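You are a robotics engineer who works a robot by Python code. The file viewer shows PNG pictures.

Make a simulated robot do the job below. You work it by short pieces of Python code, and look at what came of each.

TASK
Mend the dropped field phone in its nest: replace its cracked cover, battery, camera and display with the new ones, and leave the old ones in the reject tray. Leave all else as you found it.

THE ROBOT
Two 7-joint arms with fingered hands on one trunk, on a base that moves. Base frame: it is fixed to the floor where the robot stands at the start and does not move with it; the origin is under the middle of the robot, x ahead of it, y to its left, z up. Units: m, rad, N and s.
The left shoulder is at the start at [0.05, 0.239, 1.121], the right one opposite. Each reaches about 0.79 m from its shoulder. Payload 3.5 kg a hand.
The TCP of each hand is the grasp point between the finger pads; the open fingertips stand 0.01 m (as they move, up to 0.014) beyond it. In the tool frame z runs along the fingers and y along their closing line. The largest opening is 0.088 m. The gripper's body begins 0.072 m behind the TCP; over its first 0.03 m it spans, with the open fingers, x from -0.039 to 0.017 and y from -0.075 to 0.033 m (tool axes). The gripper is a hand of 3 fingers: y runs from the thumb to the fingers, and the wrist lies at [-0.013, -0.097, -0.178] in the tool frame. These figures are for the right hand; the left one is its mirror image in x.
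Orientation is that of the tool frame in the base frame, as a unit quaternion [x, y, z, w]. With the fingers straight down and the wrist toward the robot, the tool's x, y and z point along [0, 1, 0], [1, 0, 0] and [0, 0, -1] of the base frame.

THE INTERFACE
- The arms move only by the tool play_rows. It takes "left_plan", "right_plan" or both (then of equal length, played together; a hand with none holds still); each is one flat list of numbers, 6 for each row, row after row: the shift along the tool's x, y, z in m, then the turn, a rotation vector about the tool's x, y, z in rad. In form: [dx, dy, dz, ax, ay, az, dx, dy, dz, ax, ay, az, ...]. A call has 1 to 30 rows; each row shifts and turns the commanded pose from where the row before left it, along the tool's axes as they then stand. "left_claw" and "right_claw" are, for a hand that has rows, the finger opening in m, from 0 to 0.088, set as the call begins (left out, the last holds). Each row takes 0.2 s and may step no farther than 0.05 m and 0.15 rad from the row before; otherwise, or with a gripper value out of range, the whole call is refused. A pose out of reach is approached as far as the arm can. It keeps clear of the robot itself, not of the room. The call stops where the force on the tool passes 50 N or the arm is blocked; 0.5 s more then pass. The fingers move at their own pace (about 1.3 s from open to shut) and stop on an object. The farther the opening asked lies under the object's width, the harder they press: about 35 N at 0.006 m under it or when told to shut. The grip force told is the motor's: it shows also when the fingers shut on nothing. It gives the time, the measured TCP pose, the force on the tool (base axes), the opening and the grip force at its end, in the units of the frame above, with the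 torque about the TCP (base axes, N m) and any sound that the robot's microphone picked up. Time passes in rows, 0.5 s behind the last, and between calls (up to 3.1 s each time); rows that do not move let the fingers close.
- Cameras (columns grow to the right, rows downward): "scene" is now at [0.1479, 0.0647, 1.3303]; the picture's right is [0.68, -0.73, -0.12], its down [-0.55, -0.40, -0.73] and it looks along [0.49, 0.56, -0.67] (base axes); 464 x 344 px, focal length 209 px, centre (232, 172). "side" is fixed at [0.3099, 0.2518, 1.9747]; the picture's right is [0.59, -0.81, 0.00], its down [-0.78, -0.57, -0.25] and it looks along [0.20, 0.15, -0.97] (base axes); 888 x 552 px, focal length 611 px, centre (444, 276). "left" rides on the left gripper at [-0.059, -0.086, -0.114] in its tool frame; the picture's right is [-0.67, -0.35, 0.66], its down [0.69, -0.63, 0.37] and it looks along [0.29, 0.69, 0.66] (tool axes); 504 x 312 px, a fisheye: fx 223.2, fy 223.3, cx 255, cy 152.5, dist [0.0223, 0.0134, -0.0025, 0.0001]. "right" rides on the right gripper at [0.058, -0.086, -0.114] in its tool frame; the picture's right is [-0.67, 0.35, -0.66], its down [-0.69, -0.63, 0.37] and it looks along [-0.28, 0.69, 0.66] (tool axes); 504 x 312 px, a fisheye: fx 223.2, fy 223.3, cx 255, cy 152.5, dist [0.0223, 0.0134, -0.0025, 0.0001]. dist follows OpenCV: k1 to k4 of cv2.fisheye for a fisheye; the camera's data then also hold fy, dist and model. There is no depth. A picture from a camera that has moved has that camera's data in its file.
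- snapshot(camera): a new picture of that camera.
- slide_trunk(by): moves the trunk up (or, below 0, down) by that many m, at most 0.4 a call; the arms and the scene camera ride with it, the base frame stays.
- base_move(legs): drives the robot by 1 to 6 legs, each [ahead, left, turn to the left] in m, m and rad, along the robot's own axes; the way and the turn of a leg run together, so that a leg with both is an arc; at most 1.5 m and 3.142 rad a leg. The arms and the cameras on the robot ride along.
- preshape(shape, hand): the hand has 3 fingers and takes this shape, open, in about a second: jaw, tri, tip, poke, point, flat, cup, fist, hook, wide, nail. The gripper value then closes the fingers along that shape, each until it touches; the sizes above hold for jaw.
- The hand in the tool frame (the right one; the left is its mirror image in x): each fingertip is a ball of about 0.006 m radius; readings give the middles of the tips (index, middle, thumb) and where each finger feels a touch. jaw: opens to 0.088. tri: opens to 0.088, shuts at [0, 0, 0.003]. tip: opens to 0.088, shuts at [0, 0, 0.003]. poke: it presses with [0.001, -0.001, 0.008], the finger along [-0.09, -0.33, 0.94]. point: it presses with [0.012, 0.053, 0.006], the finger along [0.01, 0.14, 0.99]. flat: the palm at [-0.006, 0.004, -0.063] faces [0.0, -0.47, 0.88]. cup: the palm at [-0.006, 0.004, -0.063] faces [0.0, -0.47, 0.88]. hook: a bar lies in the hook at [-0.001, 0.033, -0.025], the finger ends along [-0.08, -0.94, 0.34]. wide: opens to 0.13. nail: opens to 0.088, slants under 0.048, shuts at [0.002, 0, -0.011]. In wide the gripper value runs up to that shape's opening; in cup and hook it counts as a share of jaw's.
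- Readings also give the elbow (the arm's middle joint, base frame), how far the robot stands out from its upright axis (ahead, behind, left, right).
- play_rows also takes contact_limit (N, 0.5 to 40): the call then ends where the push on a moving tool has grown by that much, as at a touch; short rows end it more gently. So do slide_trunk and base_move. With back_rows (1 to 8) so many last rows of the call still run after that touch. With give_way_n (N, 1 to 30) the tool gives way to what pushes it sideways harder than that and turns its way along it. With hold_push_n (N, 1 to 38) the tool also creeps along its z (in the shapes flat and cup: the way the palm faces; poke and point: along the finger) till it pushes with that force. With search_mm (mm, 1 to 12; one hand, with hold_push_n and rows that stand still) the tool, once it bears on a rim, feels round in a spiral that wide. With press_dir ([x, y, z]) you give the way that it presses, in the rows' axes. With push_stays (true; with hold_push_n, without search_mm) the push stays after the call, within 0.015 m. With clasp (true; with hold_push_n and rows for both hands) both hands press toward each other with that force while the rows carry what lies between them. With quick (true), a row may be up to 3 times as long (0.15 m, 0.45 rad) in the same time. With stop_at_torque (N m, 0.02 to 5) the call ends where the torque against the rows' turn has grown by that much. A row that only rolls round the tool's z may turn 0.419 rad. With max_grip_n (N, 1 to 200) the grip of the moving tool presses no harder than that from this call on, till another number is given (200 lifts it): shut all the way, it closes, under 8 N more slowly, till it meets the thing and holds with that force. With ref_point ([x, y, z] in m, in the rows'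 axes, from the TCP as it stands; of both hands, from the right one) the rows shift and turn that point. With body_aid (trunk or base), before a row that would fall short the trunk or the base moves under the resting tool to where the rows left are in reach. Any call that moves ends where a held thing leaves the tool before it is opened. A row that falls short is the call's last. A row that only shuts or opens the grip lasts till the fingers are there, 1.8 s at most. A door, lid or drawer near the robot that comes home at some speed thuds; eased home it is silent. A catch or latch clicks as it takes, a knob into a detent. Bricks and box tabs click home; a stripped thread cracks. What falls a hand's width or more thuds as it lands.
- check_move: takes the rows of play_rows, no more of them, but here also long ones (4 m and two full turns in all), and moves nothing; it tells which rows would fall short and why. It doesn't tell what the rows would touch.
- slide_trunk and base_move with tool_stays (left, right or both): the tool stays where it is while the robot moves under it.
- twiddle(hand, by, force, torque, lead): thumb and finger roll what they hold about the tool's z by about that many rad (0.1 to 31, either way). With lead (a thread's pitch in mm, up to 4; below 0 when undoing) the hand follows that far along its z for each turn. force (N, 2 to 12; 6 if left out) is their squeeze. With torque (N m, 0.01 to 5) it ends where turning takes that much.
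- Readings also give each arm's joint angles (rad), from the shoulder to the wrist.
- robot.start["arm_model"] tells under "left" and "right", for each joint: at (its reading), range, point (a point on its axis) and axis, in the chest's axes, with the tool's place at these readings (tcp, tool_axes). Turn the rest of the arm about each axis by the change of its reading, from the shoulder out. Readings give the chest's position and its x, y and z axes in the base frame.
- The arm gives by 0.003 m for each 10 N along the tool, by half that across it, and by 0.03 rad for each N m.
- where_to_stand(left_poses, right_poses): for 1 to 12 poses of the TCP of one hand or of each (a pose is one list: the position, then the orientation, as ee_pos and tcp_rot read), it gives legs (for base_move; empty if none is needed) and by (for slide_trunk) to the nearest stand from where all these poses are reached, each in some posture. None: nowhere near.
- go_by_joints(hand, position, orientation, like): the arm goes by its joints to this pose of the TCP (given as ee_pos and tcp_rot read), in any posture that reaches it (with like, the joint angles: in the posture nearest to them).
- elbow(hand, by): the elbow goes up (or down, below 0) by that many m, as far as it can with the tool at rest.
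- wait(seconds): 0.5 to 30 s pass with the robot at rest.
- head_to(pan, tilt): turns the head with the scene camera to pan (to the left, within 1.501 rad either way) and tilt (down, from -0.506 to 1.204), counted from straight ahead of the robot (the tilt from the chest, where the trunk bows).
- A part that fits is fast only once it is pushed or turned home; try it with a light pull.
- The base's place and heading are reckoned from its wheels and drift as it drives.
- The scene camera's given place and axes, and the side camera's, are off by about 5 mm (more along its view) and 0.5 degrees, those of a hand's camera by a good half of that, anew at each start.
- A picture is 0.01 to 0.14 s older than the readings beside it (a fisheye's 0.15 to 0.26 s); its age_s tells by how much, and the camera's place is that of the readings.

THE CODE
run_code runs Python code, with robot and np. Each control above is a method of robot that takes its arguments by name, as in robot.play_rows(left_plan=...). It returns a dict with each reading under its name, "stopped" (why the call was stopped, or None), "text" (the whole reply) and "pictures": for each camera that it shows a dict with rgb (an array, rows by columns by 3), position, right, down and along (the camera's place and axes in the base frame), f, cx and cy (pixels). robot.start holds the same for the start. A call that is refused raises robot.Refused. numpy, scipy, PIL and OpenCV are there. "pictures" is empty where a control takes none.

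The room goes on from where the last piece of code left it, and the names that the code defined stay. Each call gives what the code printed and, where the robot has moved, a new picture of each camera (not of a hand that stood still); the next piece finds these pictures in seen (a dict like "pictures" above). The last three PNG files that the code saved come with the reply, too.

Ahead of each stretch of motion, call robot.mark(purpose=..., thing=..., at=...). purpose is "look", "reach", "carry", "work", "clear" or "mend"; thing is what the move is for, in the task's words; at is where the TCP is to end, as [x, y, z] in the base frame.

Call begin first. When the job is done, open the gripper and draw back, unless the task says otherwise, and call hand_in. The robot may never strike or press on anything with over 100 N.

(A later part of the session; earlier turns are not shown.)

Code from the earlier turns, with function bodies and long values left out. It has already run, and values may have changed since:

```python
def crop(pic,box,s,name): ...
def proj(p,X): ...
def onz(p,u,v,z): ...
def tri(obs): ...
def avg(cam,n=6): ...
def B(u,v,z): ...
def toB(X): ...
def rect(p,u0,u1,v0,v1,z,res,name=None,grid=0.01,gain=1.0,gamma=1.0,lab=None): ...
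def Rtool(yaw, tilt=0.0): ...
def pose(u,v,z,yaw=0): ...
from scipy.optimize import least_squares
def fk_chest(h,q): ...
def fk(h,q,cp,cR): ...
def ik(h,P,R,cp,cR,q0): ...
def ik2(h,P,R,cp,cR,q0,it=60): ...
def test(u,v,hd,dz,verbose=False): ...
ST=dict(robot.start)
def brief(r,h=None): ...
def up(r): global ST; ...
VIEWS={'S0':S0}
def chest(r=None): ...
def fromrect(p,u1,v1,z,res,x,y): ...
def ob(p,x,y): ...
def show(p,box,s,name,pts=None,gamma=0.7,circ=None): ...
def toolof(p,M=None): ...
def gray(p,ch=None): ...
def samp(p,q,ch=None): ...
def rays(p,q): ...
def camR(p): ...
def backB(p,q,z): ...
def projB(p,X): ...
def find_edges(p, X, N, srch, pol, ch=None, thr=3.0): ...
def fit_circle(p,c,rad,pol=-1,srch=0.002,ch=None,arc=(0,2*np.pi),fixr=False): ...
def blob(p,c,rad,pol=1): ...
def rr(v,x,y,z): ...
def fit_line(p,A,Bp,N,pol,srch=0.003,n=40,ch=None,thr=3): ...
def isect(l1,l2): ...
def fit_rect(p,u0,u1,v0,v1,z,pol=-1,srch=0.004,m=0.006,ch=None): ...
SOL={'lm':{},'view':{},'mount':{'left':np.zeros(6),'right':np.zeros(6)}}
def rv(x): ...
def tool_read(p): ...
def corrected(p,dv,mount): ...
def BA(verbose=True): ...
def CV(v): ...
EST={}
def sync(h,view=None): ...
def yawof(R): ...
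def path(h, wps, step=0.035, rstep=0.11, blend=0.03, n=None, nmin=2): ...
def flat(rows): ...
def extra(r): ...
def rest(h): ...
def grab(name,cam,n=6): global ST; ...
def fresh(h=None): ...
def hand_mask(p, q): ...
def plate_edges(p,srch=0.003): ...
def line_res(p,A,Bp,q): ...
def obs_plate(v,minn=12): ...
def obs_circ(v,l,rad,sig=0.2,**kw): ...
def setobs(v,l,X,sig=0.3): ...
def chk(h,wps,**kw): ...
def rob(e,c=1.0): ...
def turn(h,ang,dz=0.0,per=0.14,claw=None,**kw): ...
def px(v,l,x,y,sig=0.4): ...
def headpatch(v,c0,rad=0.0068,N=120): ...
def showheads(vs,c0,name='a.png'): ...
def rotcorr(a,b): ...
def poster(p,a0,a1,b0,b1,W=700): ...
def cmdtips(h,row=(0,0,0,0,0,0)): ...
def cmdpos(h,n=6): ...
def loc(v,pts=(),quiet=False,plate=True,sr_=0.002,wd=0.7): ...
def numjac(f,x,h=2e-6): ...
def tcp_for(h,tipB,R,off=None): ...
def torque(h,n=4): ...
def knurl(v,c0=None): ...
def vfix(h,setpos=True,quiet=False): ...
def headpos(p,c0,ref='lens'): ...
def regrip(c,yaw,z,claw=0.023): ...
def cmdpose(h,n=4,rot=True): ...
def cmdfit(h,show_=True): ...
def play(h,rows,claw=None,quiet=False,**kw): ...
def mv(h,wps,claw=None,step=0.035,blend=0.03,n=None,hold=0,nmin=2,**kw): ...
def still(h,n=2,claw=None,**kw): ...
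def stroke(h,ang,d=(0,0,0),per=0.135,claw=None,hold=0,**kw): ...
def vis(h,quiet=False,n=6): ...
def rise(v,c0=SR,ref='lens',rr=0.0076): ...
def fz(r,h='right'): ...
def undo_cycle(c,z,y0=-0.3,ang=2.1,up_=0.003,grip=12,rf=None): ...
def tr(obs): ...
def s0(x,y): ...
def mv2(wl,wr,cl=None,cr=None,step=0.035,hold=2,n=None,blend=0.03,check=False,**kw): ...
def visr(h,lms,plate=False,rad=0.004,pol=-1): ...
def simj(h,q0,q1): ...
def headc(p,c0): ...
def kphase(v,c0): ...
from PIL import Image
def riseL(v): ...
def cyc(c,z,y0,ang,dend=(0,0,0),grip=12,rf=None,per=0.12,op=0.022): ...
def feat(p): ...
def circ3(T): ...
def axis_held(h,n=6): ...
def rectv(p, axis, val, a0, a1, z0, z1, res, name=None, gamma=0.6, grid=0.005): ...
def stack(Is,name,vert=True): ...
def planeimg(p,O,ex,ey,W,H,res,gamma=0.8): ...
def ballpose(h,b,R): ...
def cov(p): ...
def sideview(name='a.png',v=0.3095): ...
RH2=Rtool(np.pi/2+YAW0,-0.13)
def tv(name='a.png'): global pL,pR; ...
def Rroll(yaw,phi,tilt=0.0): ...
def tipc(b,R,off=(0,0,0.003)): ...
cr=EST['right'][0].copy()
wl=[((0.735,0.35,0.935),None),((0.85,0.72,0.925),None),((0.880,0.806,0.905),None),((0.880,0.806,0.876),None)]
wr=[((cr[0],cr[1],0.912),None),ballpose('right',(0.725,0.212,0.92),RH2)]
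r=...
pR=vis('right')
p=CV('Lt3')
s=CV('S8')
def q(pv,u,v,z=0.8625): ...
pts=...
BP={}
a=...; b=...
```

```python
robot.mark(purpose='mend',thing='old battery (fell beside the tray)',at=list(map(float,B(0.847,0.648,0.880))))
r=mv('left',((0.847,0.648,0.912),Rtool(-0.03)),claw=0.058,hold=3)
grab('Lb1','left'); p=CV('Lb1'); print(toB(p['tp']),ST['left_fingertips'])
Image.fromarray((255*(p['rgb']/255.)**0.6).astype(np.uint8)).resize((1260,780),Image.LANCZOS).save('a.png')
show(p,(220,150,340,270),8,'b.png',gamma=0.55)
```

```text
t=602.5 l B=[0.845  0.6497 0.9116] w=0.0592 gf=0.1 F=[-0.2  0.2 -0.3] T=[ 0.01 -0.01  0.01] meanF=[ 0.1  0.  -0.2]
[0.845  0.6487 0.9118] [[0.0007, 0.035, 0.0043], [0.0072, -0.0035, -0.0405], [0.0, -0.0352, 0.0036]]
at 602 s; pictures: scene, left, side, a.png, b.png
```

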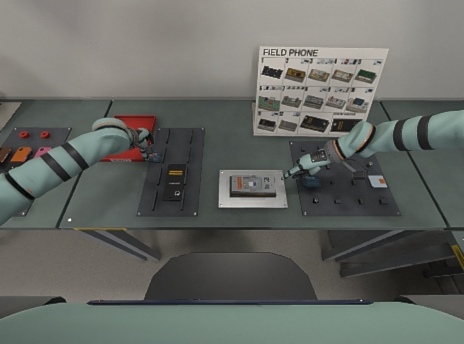

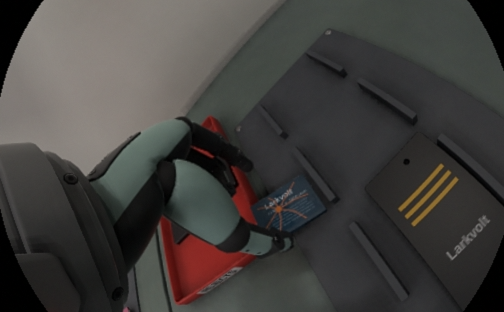

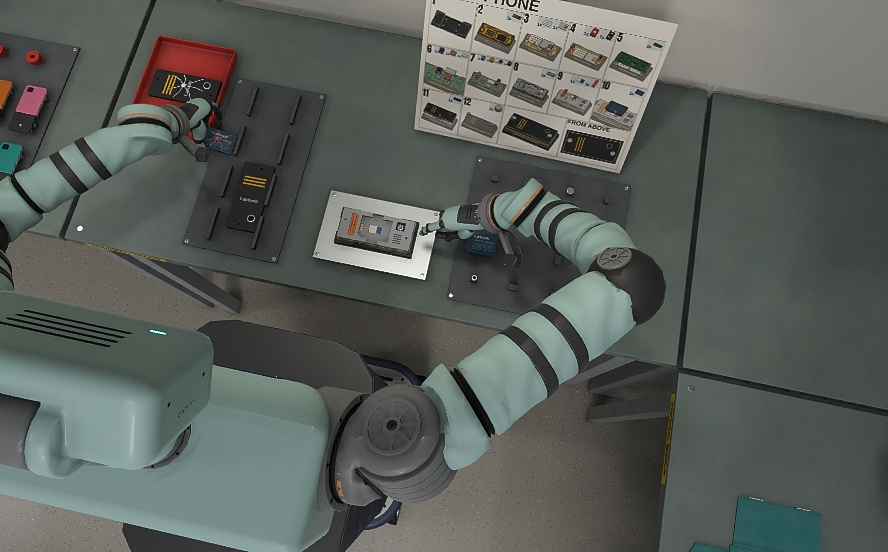

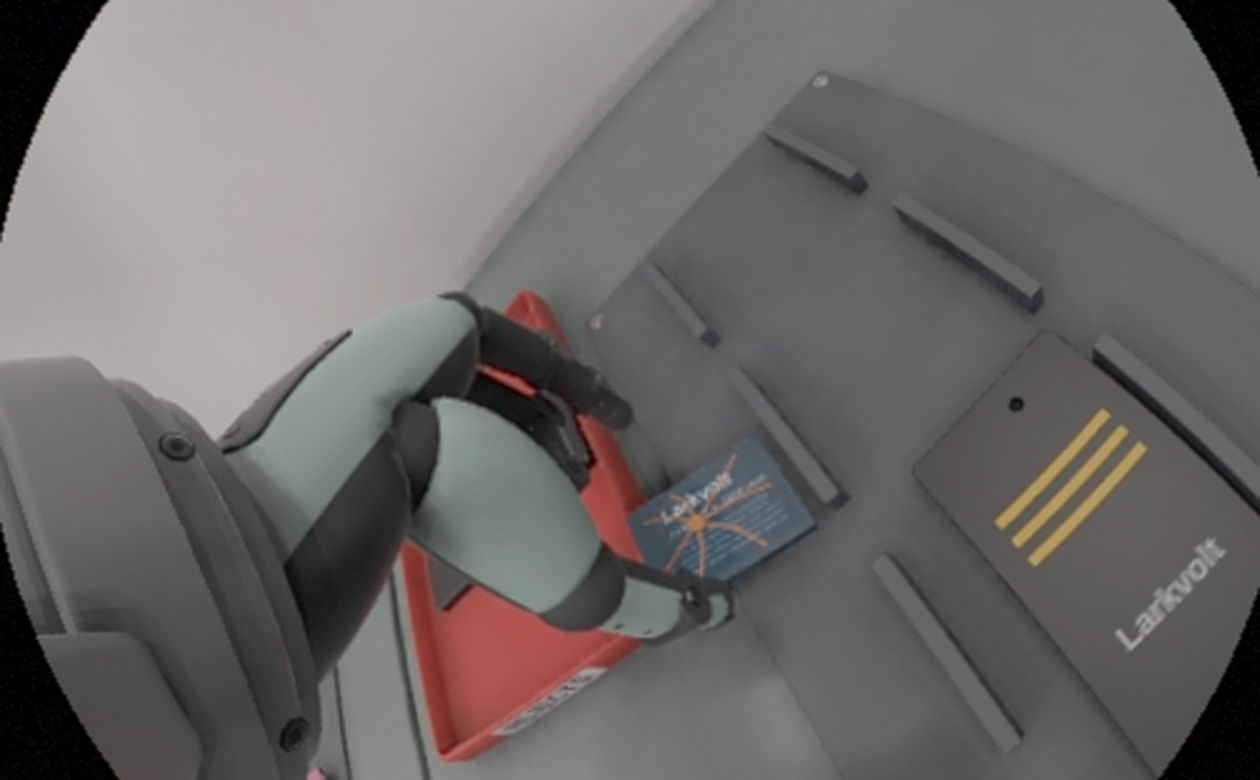

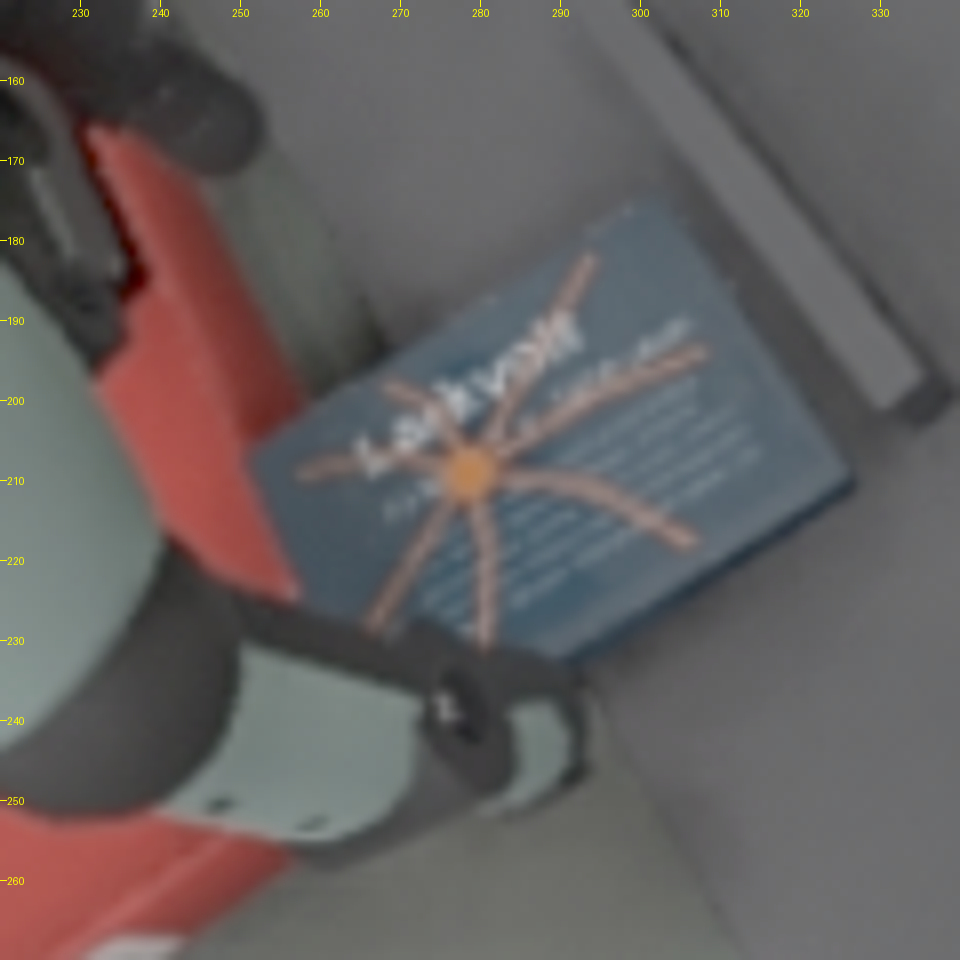

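```python
locB={'NR':(-0.0212,-0.0288,0),'FR':(0.0212,-0.0288,0),'FL':(0.0212,0.0288,0),'crack':(0.0035,0.0055,0.002),'NLch':(-0.0212,0.0238,0)}
ob={'Lb1':{'NR':(326.7,209),'FR':(301,173.5),'FL':(250.5,206),'crack':(278.7,209.2)},
    'Lt3':{'NR':(337.3,208.2),'FR':(317.2,176.5),'crack':(294.6,200.5),'NLch':(289,228.5)},
    'S8':{k:q(s,*b) for k,(a,b) in pts.items()}}
def fitpose(ob,loc_,x0,wv=None):
    vs=list(ob)
    def f(x):
        R=rv(x[3:6]); out=[]
        for i,v in enumerate(vs):
            d=x[6+3*i:9+3*i]; pv=CV(v)
            for k,qq in ob[v].items(): out.append((projB(pv,x[:3]+R@np.array(loc_[k])+d)-qq)/0.5)
            out.append(d/((wv or {}).get(v,0.002)))
        return np.concatenate(out)
    so=least_squares(f,np.r_[x0,np.zeros(3*len(vs))],x_scale=1e-3); return so
so=fitpose(ob,locB,[0.846,0.648,0.88,0.35,0,0],{'Lb1':0.0002}); x=so.x; print(x[:6],x[6:].reshape(-1,3),np.round(so.fun,1))
Rb=rv(x[3:6]); cb=x[:3]+Rb@[0,0,-0.0032]; print('centre',cb,'u axis',Rb[:,0],'normal',Rb[:,2])
```

```text
[ 0.8496  0.6547  0.8664  0.2716 -0.0349 -0.029 ] [[-0.      0.0001  0.    ]
 [-0.0002 -0.009  -0.0013]
 [ 0.0021 -0.0005  0.0006]] [-0.2  0.2  1.6 -0.6 -0.1  2.  -0.6 -2.4 -0.1  0.5  0.   0.8  0.6 -1.4  0.3  1.  -1.7 -1.4  1.1 -0.1 -4.5 -0.6 -0.   0.7 -0.8 -0.7  0.7 -1.  -0.
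  1.2 -0.1  0.3  1.  -0.3  0.3]
centre [0.8497 0.6555 0.8633] u axis [ 0.999  -0.0334  0.0305] normal [-0.0383 -0.2676  0.9628]
at 602 s; pictures: none, as the robot has not moved
```

```python
def f(x):
    R=rv(x[3:6]); out=[]
    for k,qq in ob['Lb1'].items(): out.append((projB(CV('Lb1'),x[:3]+R@np.array(locB[k]))-qq)/0.7)
    for k,qq in ob['S8'].items(): out.append((projB(CV('S8'),x[:3]+R@np.array(locB[k])+x[6:9])-qq)/0.7)
    out.append(x[6:9]/0.002)
    zb=[(x[:3]+R@np.array([a,-0.0288,-0.0065]))[2] for a in (-0.0212,0.0212)]; out.append([(min(zb)-0.8558)/0.0005])
    return np.concatenate(out)
so=least_squares(f,[0.846,0.652,0.872,0.33,0,0,0,0,0],x_scale=1e-3); x=so.x; print(x,np.round(so.fun,1))
Rb=rv(x[3:6]); cb=x[:3]+Rb@[0,0,-0.0032]; yb=np.arctan2(Rb[1,0],Rb[0,0]); print(cb,yb,Rb[:,2])
e=EST['left'][0]-toB(CV('Lb1')['tp']); print(e)
r=mv('left',(cb+[0,0,0.0035]+e*[0.5,0.5,0],Rtool(yb)),n=5,hold=2)
grab('Lb2','left'); p=CV('Lb2'); print(toB(p['tp'])); show(p,(200,130,320,270),7,'a.png',gamma=0.55)
```

```text
[ 0.8483  0.6541  0.869   0.2468 -0.0045 -0.0365  0.0023 -0.0011  0.0005] [-0.3  0.3  1.4 -0.9 -0.2  1.6 -1.2 -1.5 -0.4  0.4 -0.5 -0.2  0.4 -0.7 -0.3  0.7  0.2  0.5  1.1 -0.5  0.2 -0.3]
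[0.8483 0.6549 0.8659] -0.03664651327900537 [-0.009  -0.2441  0.9697]
[ 0.002  -0.0007  0.0002]
t=603.9 l B=[0.8488 0.6552 0.8696] w=0.0592 gf=0.3 F=[-0.3 -0.5  0.2] T=[-0.01 -0.03  0.  ] meanF=[-0.1  0.  -0.1]
[0.849  0.6556 0.8689]
at 604 s; pictures: scene, left, side, a.png
```

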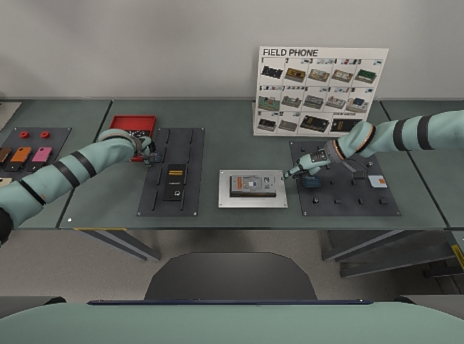

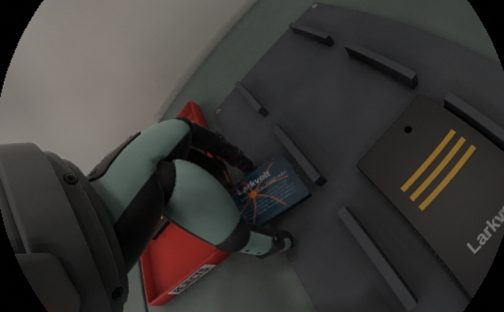

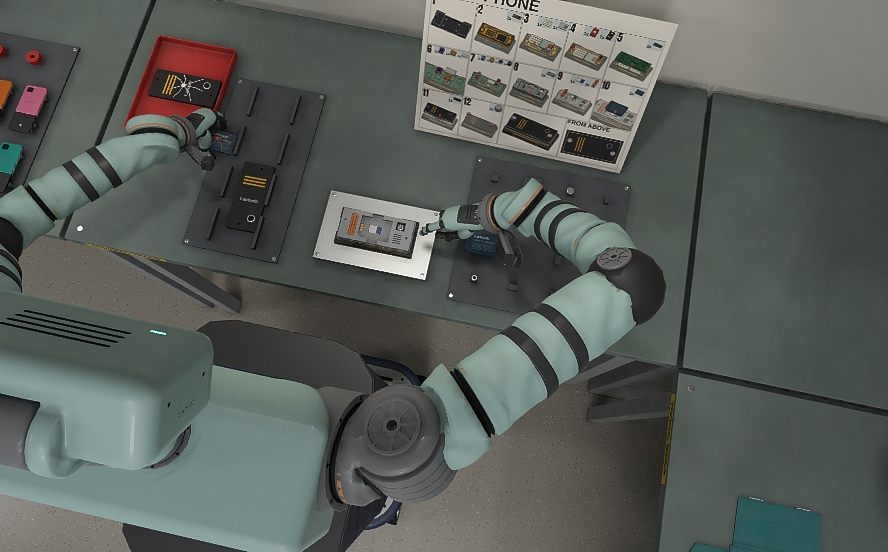

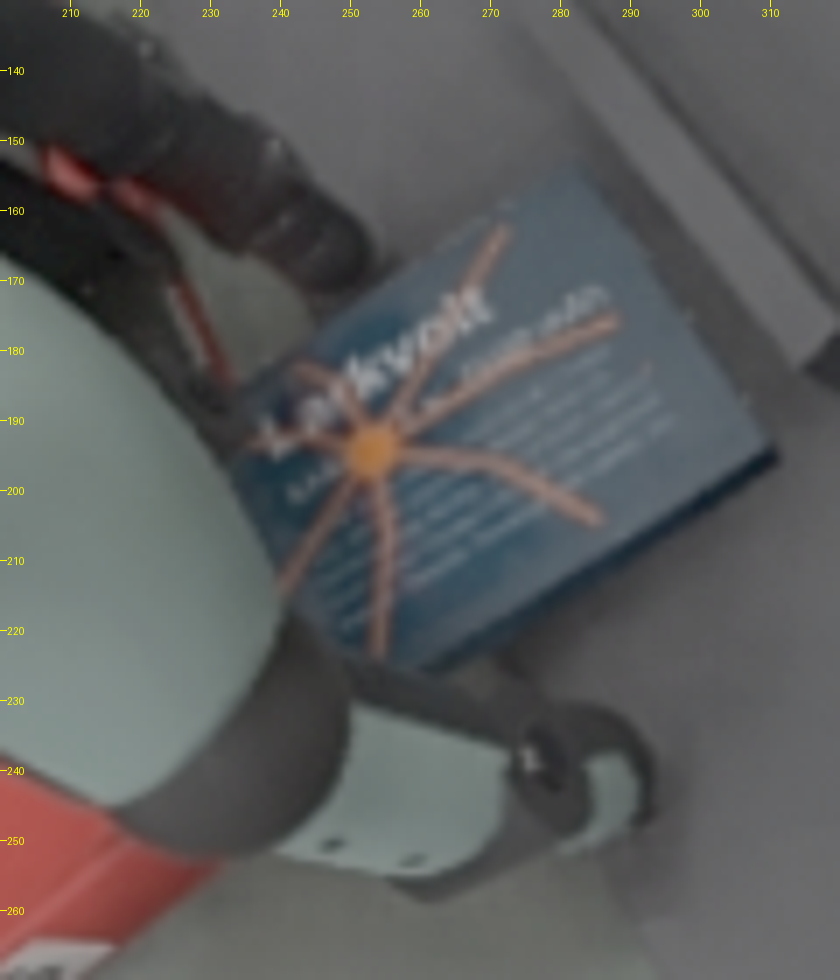

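```python
Xc=tr([('Lb1',278.7,209.2),('Lb2',253.2,194.7)]); Xn=tr([('Lb1',326.7,209),('Lb2',310.3,193.5)]); print(Xc,Xn)
zc=Xc[0][2]-0.002-0.0013-0.0033; print('mid side z',zc,'ball z',toB(p['tp'])[2]-0.0035)
dz=np.clip(zc-(toB(p['tp'])[2]-0.0035),-0.002,0.004)
r=mv('left',(EST['left'][0]+[0,0,dz],None),n=1,hold=3,claw=0.03,max_grip_n=12); cmdfit('left')
if r['left_grip_width']>0.034:
    r=mv('left',(EST['left'][0]+[0,0,0.035],None),n=4,hold=2)
grab('Lb3','left'); p=CV('Lb3'); show(p,(200,130,340,270),7,'a.png',gamma=0.55)
```

```text
(array([0.8485, 0.6565, 0.876 ]), [[0.3, -0.5], [-0.4, 0.7]]) (array([0.8213, 0.6241, 0.8736]), [[0.1, -0.0], [-0.1, 0.1]])
mid side z 0.8694126874404657 ball z 0.86540338710506
t=605.2 l B=[0.8494 0.6546 0.8769] w=0.0307 gf=9.2 F=[-1.2 -1.2  5.4] T=[-0.01  0.03 -0.02] meanF=[-0.2 -0.   2.1]
    left_touch: [[0.0037, 0.0189, 0.0084], -, [0.0027, -0.0215, 0.0075]] tips [[0.0001, 0.0192, 0.0027], [0.0069, -0.0029, -0.0443], [0.0004, -0.0208, 0.0021]]
 cmd left [0.8493 0.6544 0.8733] yaw -0.0365 z [-0.0004 -0.0006 -1.    ] rms 0.22
at 605 s; pictures: scene, left, side, a.png
```

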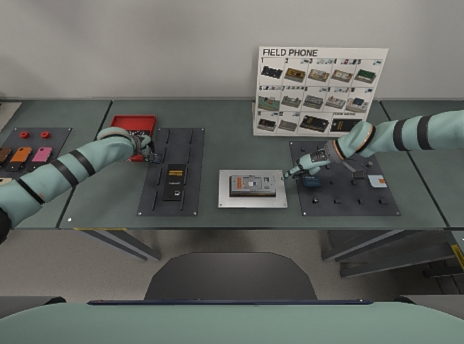

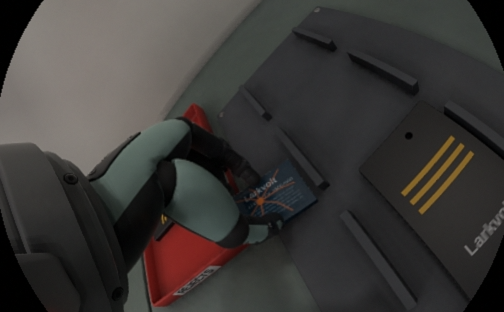

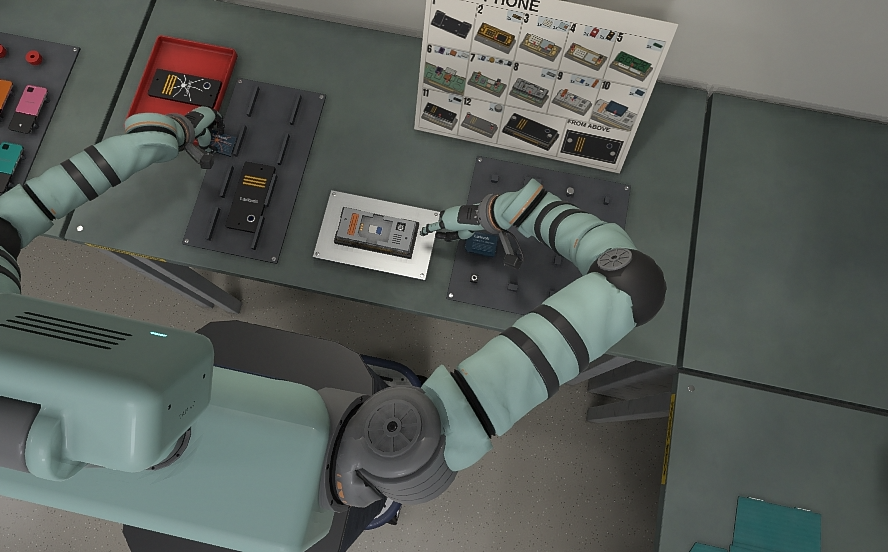

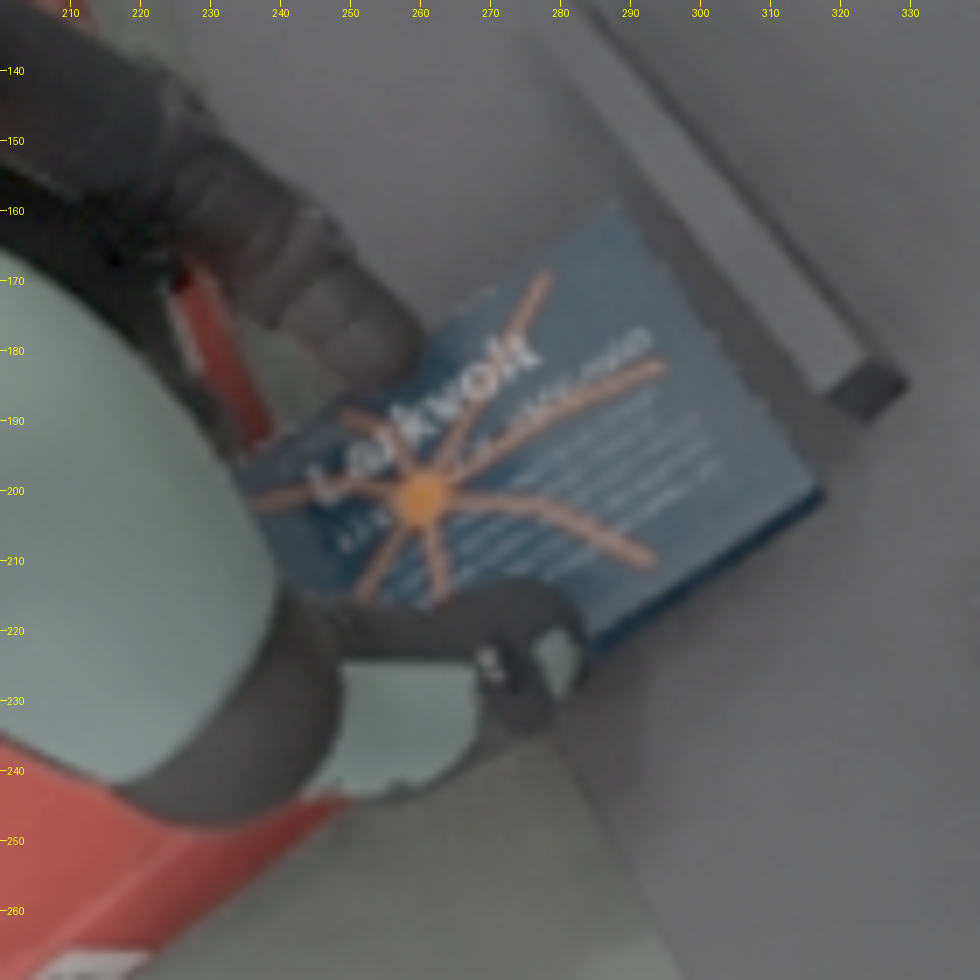

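```python
r=mv('left',((0.8488,0.6546,0.877),None),n=1,claw=0.055); cmdfit('left')
r=mv('left',((0.8485,0.6550,0.8685),None),n=2,hold=1)
r=still('left',3,claw=0.03,max_grip_n=10); cmdfit('left')
if r['left_grip_width']>0.035:
    robot.mark(purpose='carry',thing='old battery',at=list(map(float,B(0.880,0.806,0.864))))
    r=mv('left',(EST['left'][0]+[0,-0.002,0.035],None),n=4,hold=2)
grab('Lb3','left'); p=CV('Lb3'); show(p,(200,130,340,270),7,'a.png',gamma=0.55)
```

```text
t=605.9 l B=[0.8479 0.6553 0.877 ] w=0.0518 gf=0.0 F=[ 0.2 -1.  -0.2] T=[0.03 0.03 0.03]
 cmd left [0.8488 0.6547 0.877 ] yaw -0.0368 z [ 0.0001 -0.0004 -1.    ] rms 0.35
t=606.8 l B=[0.8481 0.6552 0.8686] w=0.0543 gf=0.0 F=[ 0.4  0.7 -0.3] T=[ 0.04  0.05 -0.01]
    left_touch: [-, -, [-0.0001, -0.0301, 0.0067]] tips [[0.0004, 0.0343, 0.0028], [0.0071, -0.002, -0.0402], [0.0006, -0.0338, 0.0024]]
t=608.8 l B=[0.847  0.6543 0.8692] w=0.0213 gf=1.2 F=[ 0.1 -0.3  2.3] T=[-0.02  0.04  0.02] meanF=[-0.3 -0.2  0.8]
    left_touch: [-, [0.0075, 0.0086, -0.0226], [0.0013, -0.0129, 0.005]] tips [[0.0001, 0.014, 0.0027], [0.0073, -0.0032, -0.0478], [-0.0001, -0.0153, 0.0019]]
 cmd left [0.8485 0.6549 0.8687] yaw -0.0368 z [-0.0005 -0.0007 -1.    ] rms 0.27
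at 609 s; pictures: scene, left, side, a.png
```

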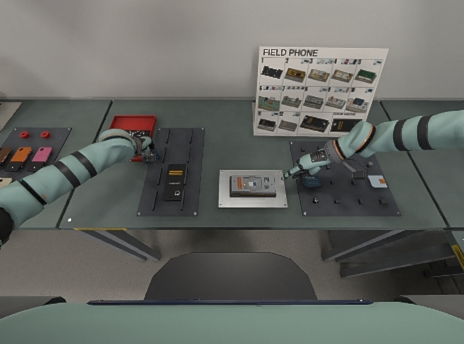

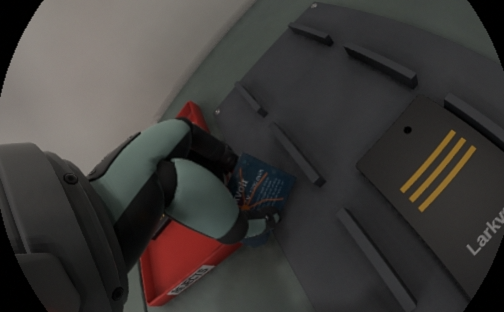

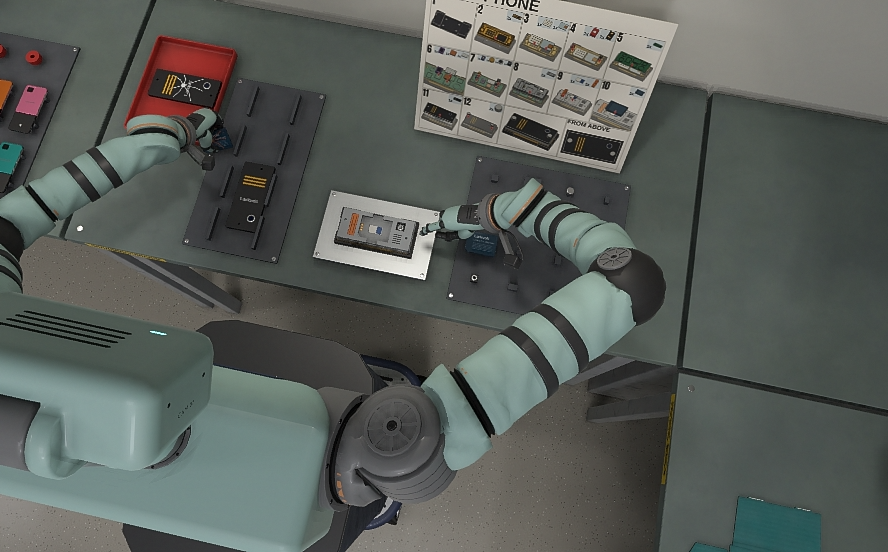

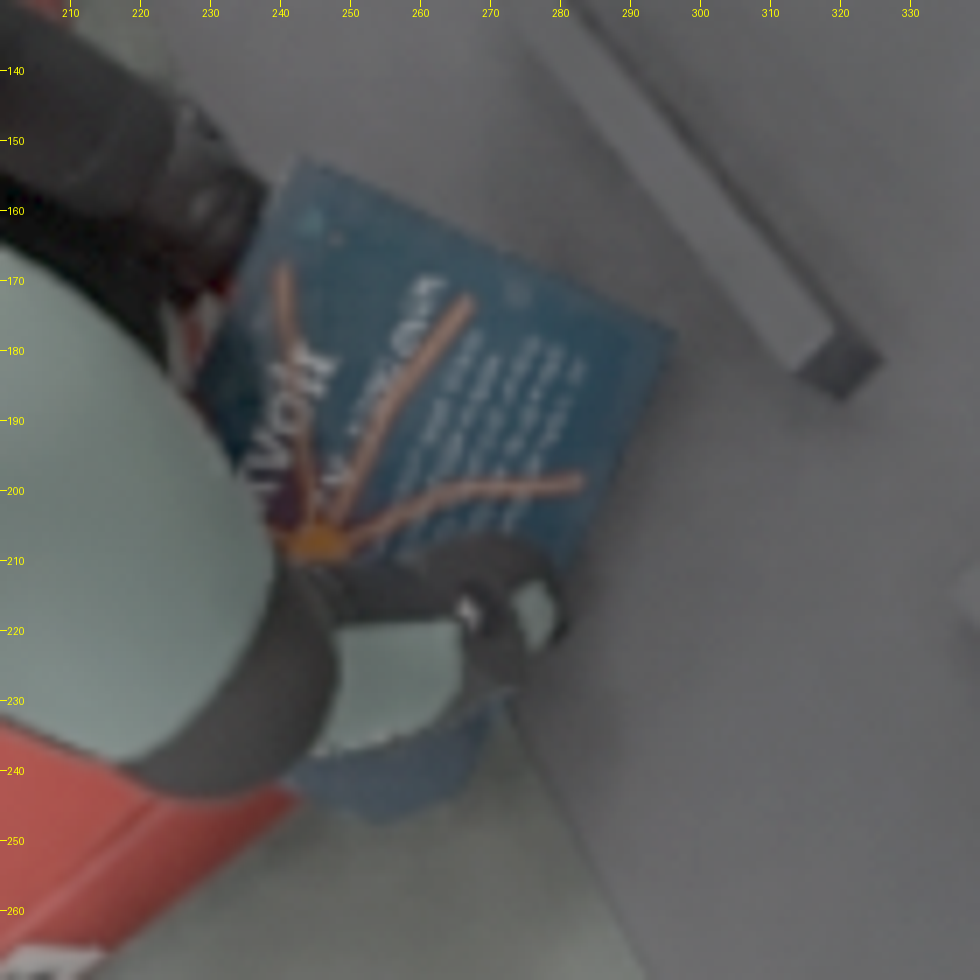

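```python
grab('Lb3','left',10); grab('S9','side',10); SOL['view']['S9']=SOL['view']['S0']
locB['Lch']=(-0.0162,0.0288,0)
ob={'Lb3':{'FR':(243,152.5),'NR':(297,178),'crack':(245.5,207.5),'NLch':(268,240.5),'Lch':(254.5,248)}}
best=None
for r0 in ([0,0,0.5],[0.3,-0.6,0.6],[0,-0.8,0.3],[0.5,0.5,0.8]):
    so=fitpose(ob,locB,[0.848,0.655,0.868]+r0,{'Lb3':0.0001}); print(np.round(so.x[:6],4),round(so.cost,1))
    if best is None or so.cost<best.cost: best=so
x=best.x; Rb=rv(x[3:6]); print(Rb)
for k,vv in {**locB,'FLb':(0.0212,0.0288,-0.0065),'NRb':(-0.0212,-0.0288,-0.0065),'NLb':(-0.0212,0.0238,-0.0065),'FRb':(0.0212,-0.0288,-0.0065)}.items(): print(k,x[:3]+Rb@np.array(vv))
p=CV('Lb3'); print([toB(p['tp']+p['tR']@np.array(t)) for t in ST['left_fingertips']],[toB(p['tp']+p['tR']@np.array(t)) for t in ST['left_touch'] if t is not None])
crop(VIEWS['S9'],(170,90,270,180),9,'a.png'); grab('Rb9','right',10); show(CV('Rb9'),(285,40,365,120),11,'b.png')
```

```text
[ 0.8466  0.6603  0.8715  0.2054 -0.8772  0.4283] 37.0
[ 0.8466  0.6603  0.8715  0.2054 -0.8772  0.4283] 37.0
[ 0.8466  0.6603  0.8715  0.2054 -0.8772  0.4283] 37.0
[ 0.8466  0.6603  0.8715  0.2054 -0.8772  0.4283] 37.0
[[ 0.5618 -0.4436 -0.6983]
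 [ 0.2779  0.8962 -0.3458]
 [ 0.7792  0.0002  0.6267]]
NR [0.8475 0.6286 0.855 ]
FR [0.8713 0.6404 0.888 ]
FL [0.8458 0.692  0.888 ]
crack [0.8447 0.6655 0.8755]
NLch [0.8242 0.6758 0.855 ]
Lch [0.8247 0.6816 0.8589]
FLb [0.8503 0.6943 0.884 ]
NRb [0.852  0.6309 0.8509]
NLb [0.8287 0.678  0.8509]
FRb [0.8758 0.6426 0.8839]
[array([0.8618, 0.654 , 0.8666]), array([0.8452, 0.6621, 0.9172]), array([0.8325, 0.655 , 0.8676])] [array([0.8568, 0.6617, 0.8919]), array([0.8349, 0.6563, 0.8644])]
at 609 s; pictures: a.png, b.png
```

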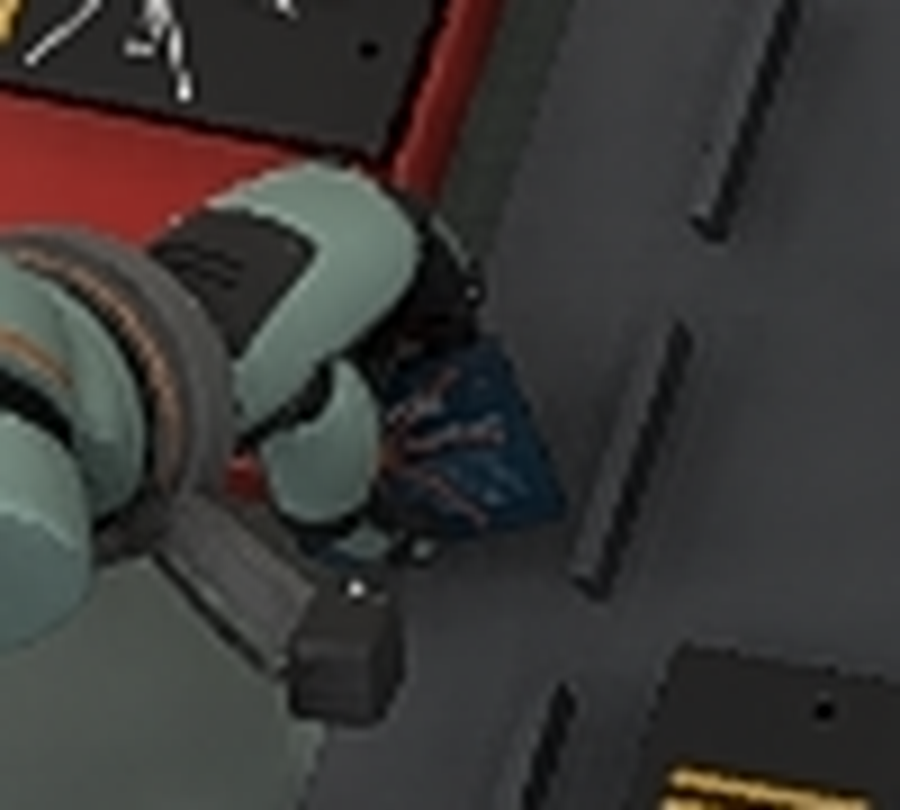

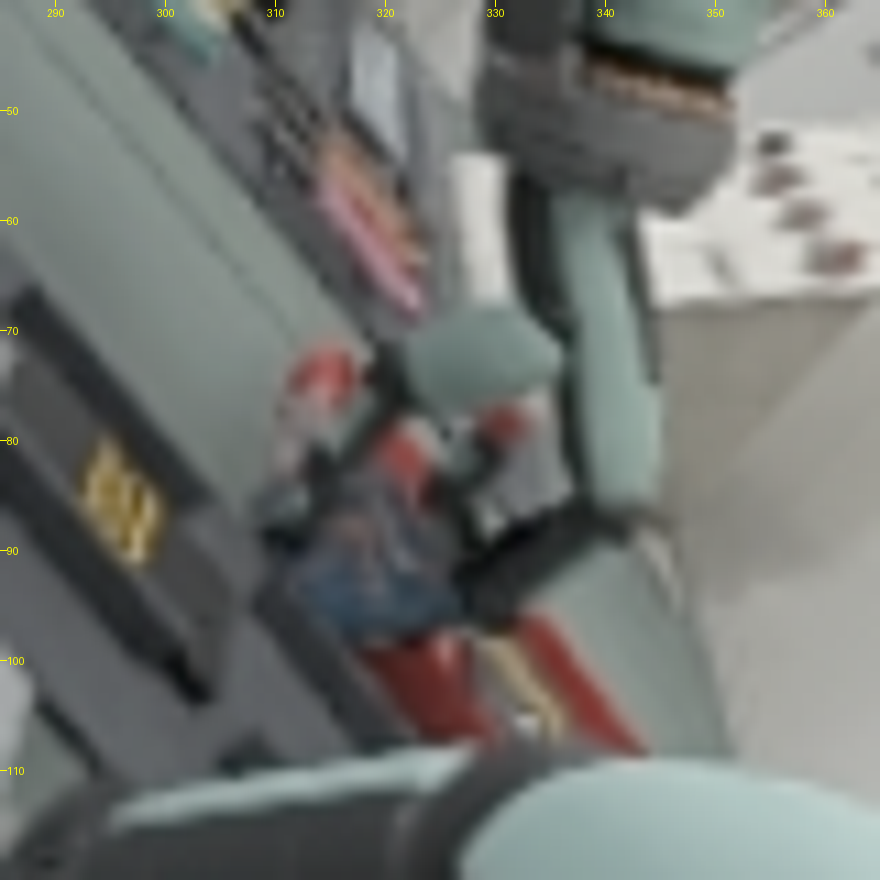

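```python
robot.mark(purpose='mend',thing='old battery (tipped up on its edge)',at=list(map(float,B(0.847,0.657,0.876))))
r=mv('left',((0.8470,0.6570,0.8755),Rtool(0.42)),n=6)
r=still('left',4,claw=0.0,max_grip_n=7); cmdfit('left')
grab('Lb4','left'); p=CV('Lb4'); show(p,(190,120,340,280),6,'a.png',gamma=0.55); grab('Rb9','right',10); show(CV('Rb9'),(285,40,365,120),11,'b.png')
```

```text
t=610.6 l B=[0.8466 0.6585 0.8742] w=0.0306 gf=0.0 F=[-0.5  1.1 -0.3] T=[-0.   -0.01 -0.01]
  > stopped in row 6 (left hand): the held thing left the tool; the commanded pose is now the measured one
 cmd left [0.8474 0.6577 0.8746] yaw 0.3862 z [ 0.0026 -0.0046 -1.    ] rms 0.28
t=612.3 l B=[0.8465 0.6565 0.8755] w=0.0178 gf=0.1 F=[-1.7 -2.2  4. ] T=[-0.04  0.09  0.04] meanF=[-0.7 -0.5  2. ]
    left_touch: [[-0.0022, 0.018, 0.0026], -, [0.0042, -0.0117, 0.0097]] tips [[0.0007, 0.0223, 0.0023], [0.0071, -0.0036, -0.0397], [-0.0007, -0.01, 0.0018]]
 cmd left [0.8475 0.6578 0.8746] yaw 0.3864 z [ 0.0023 -0.0045 -1.    ] rms 0.27
at 612 s; pictures: scene, left, side, a.png, b.png
```

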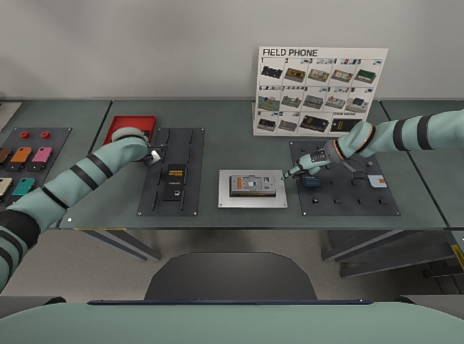

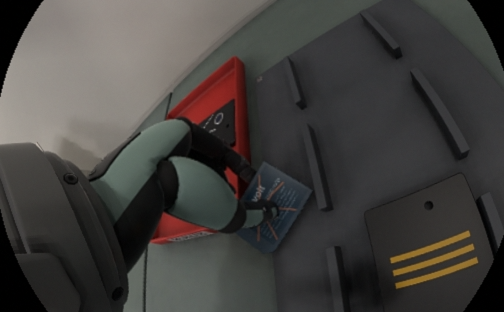

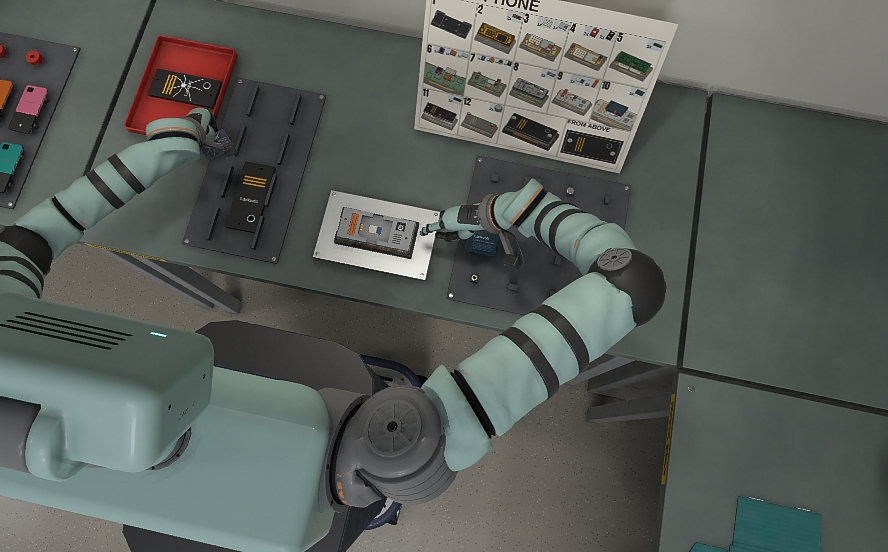

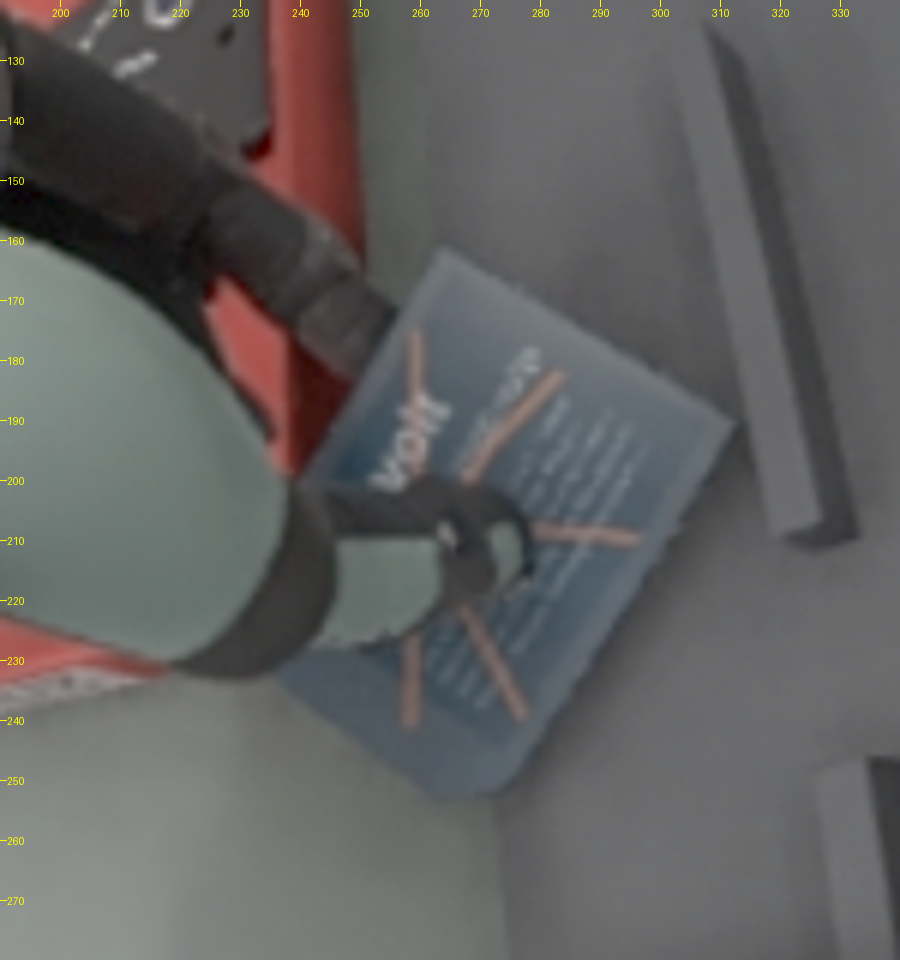

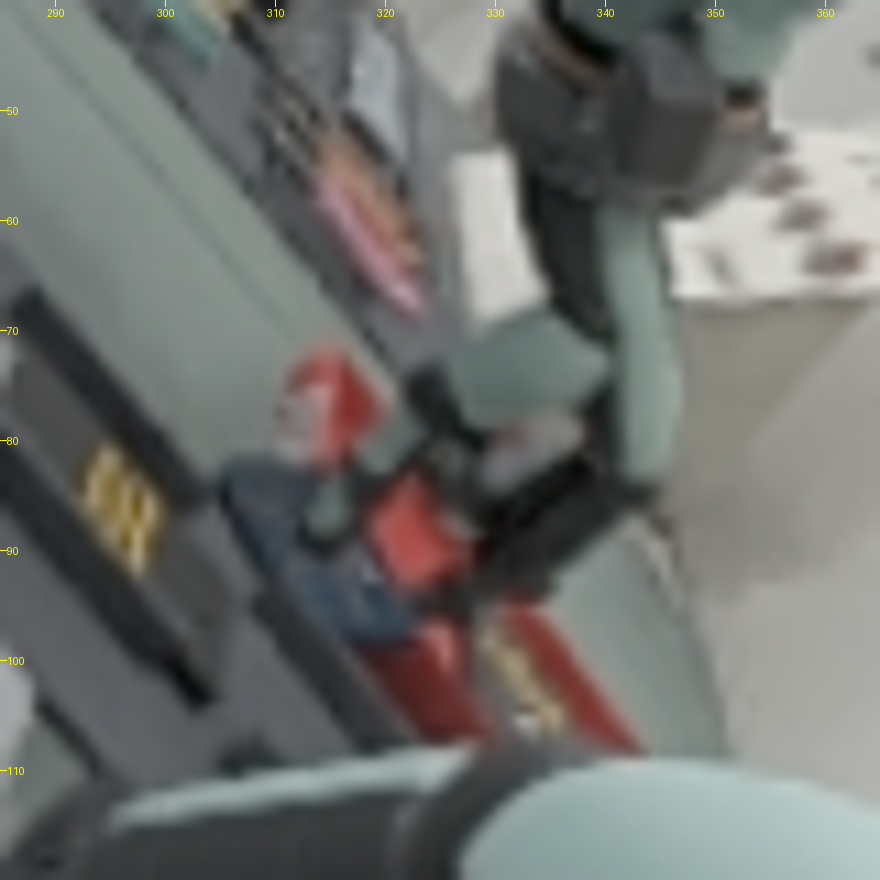

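```python
grab('Lb4','left',10); grab('S9','side',10)
ob={'Lb4':{'FR':(264,161),'NR':(312.7,190.3),'NLch':(274,252),'Lch':(263.5,253.3)}}
# crack arm ends as extra points (battery coordinates from the in-phone view)
locB.update({'a1':(0.0183,-0.0185,0.0005),'a2':(0.0003,-0.0225,0.0005),'a3':(-0.018,-0.0112,0.0005),'a4':(-0.018,0.0148,0.0005),'a5':(-0.0072,0.0232,0.0005)})
ob['Lb4'].update({'a1':(259.3,175),'a2':(283.7,182),'a3':(296.3,209.7),'a4':(277.3,239.3),'a5':(258.3,241.3)})
p=CV('Lb4')
for r0 in ([0,0,0.5],[0.3,-0.4,0.6],[-0.3,0.3,0.6]):
    so=fitpose(ob,locB,[0.842,0.652,0.866]+r0,{'Lb4':0.0001}); print(np.round(so.x[:6],4),round(so.cost,1),np.round(so.fun,1))
x=so.x; Rb=rv(x[3:6]); print(Rb)
for k,vv in {**locB,'FLb':(0.0212,0.0288,-0.0065),'NRb':(-0.0212,-0.0288,-0.0065),'NLb':(-0.0212,0.0238,-0.0065),'FRb':(0.0212,-0.0288,-0.0065)}.items(): print(k,x[:3]+Rb@np.array(vv))
print([toB(p['tp']+p['tR']@np.array(t)) for t in ST['left_fingertips']],[toB(p['tp']+p['tR']@np.array(t)) for t in ST['left_touch'] if t is not None])
crop(VIEWS['S9'],(170,90,270,180),9,'a.png')
stack([rect(CV('S8'),0.81,1.07,0.66,0.87,0.875,0.0005,None,grid=0.02),rect(CV('S9'),0.81,1.07,0.66,0.87,0.875,0.0005,None,grid=0.02)],'b.png',vert=False)
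```

```text
[ 0.8394  0.6581  0.8669  0.3443 -0.5084  0.7613] 5.5 [-0.3 -0.   0.4  0.6 -0.3 -0.2  1.6  0.8  0.7 -1.  -1.   1.3  0.3 -1.1 -0.8  0.4 -0.5 -0.8 -0.   0.  -0. ]
[ 0.8394  0.6581  0.8669  0.3443 -0.5084  0.7613] 5.5 [-0.3 -0.   0.4  0.6 -0.3 -0.2  1.6  0.8  0.7 -1.  -1.   1.3  0.3 -1.1 -0.8  0.4 -0.5 -0.8 -0.   0.   0. ]
[ 0.8394  0.6581  0.8669  0.3443 -0.5084  0.7613] 5.5 [-0.3 -0.   0.4  0.6 -0.3 -0.2  1.6  0.8  0.7 -1.  -1.   1.3  0.3 -1.1 -0.8  0.4 -0.5 -0.8 -0.   0.  -0. ]
[[ 0.6134 -0.7263 -0.3102]
 [ 0.5648  0.6779 -0.4705]
 [ 0.552   0.1134  0.8261]]
NR [0.8473 0.6266 0.852 ]
FR [0.8733 0.6506 0.8754]
FL [0.8315 0.6896 0.8819]
crack [0.8369 0.6629 0.8711]
NLch [0.8091 0.6623 0.8579]
Lch [0.8085 0.6685 0.8613]
a1 [0.8639 0.6557 0.8754]
a2 [0.8557 0.6428 0.865 ]
a3 [0.8363 0.6401 0.8561]
a4 [0.8174 0.6578 0.8591]
a5 [0.818  0.6696 0.866 ]
FLb [0.8335 0.6927 0.8765]
NRb [0.8493 0.6297 0.8466]
NLb [0.8111 0.6654 0.8526]
FRb [0.8753 0.6536 0.87  ]
[array([0.867 , 0.6655, 0.8738]), array([0.8405, 0.6622, 0.9158]), array([0.8376, 0.6521, 0.8744])] [array([0.8641, 0.6612, 0.8735]), array([0.8342, 0.6559, 0.8665])]
at 612 s; pictures: a.png, b.png
```

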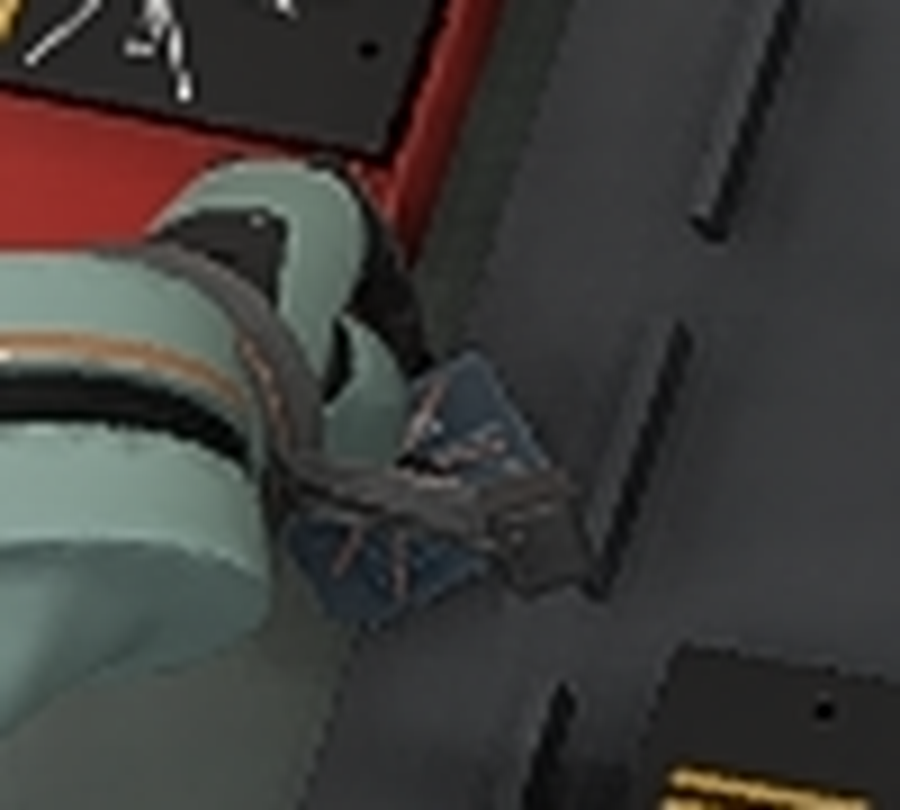

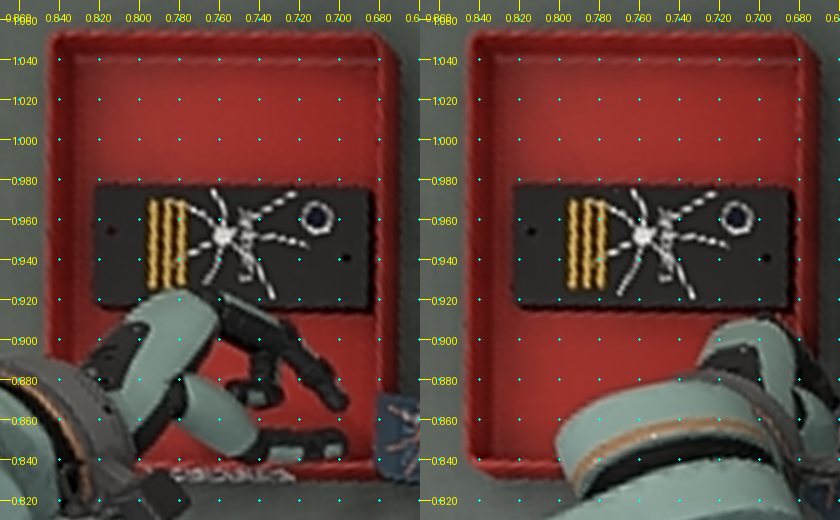

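```python
r=mv('left',((0.842,0.655,0.905),Rtool(0.65)),n=6,claw=0.06,hold=3); cmdfit('left')
grab('Lb5','left',10); p=CV('Lb5'); grab('S9','side',10)
show(p,(220,140,360,280),7,'a.png',gamma=0.55); crop(VIEWS['S9'],(170,90,270,180),9,'b.png')
grab('Rb9','right',10); show(CV('Rb9'),(285,40,365,120),11,'c.png')
```

```text
t=614.3 l B=[0.8412 0.6554 0.905 ] w=0.0592 gf=0.1 F=[ 0.3 -0.7  0.1] T=[ 0.01 -0.01  0.  ] meanF=[0.2 0.4 0.3]
 cmd left [0.8419 0.6549 0.905 ] yaw 0.6503 z [-0.0001  0.     -1.    ] rms 0.24
at 614 s; pictures: scene, left, side, a.png, b.png, c.png
```

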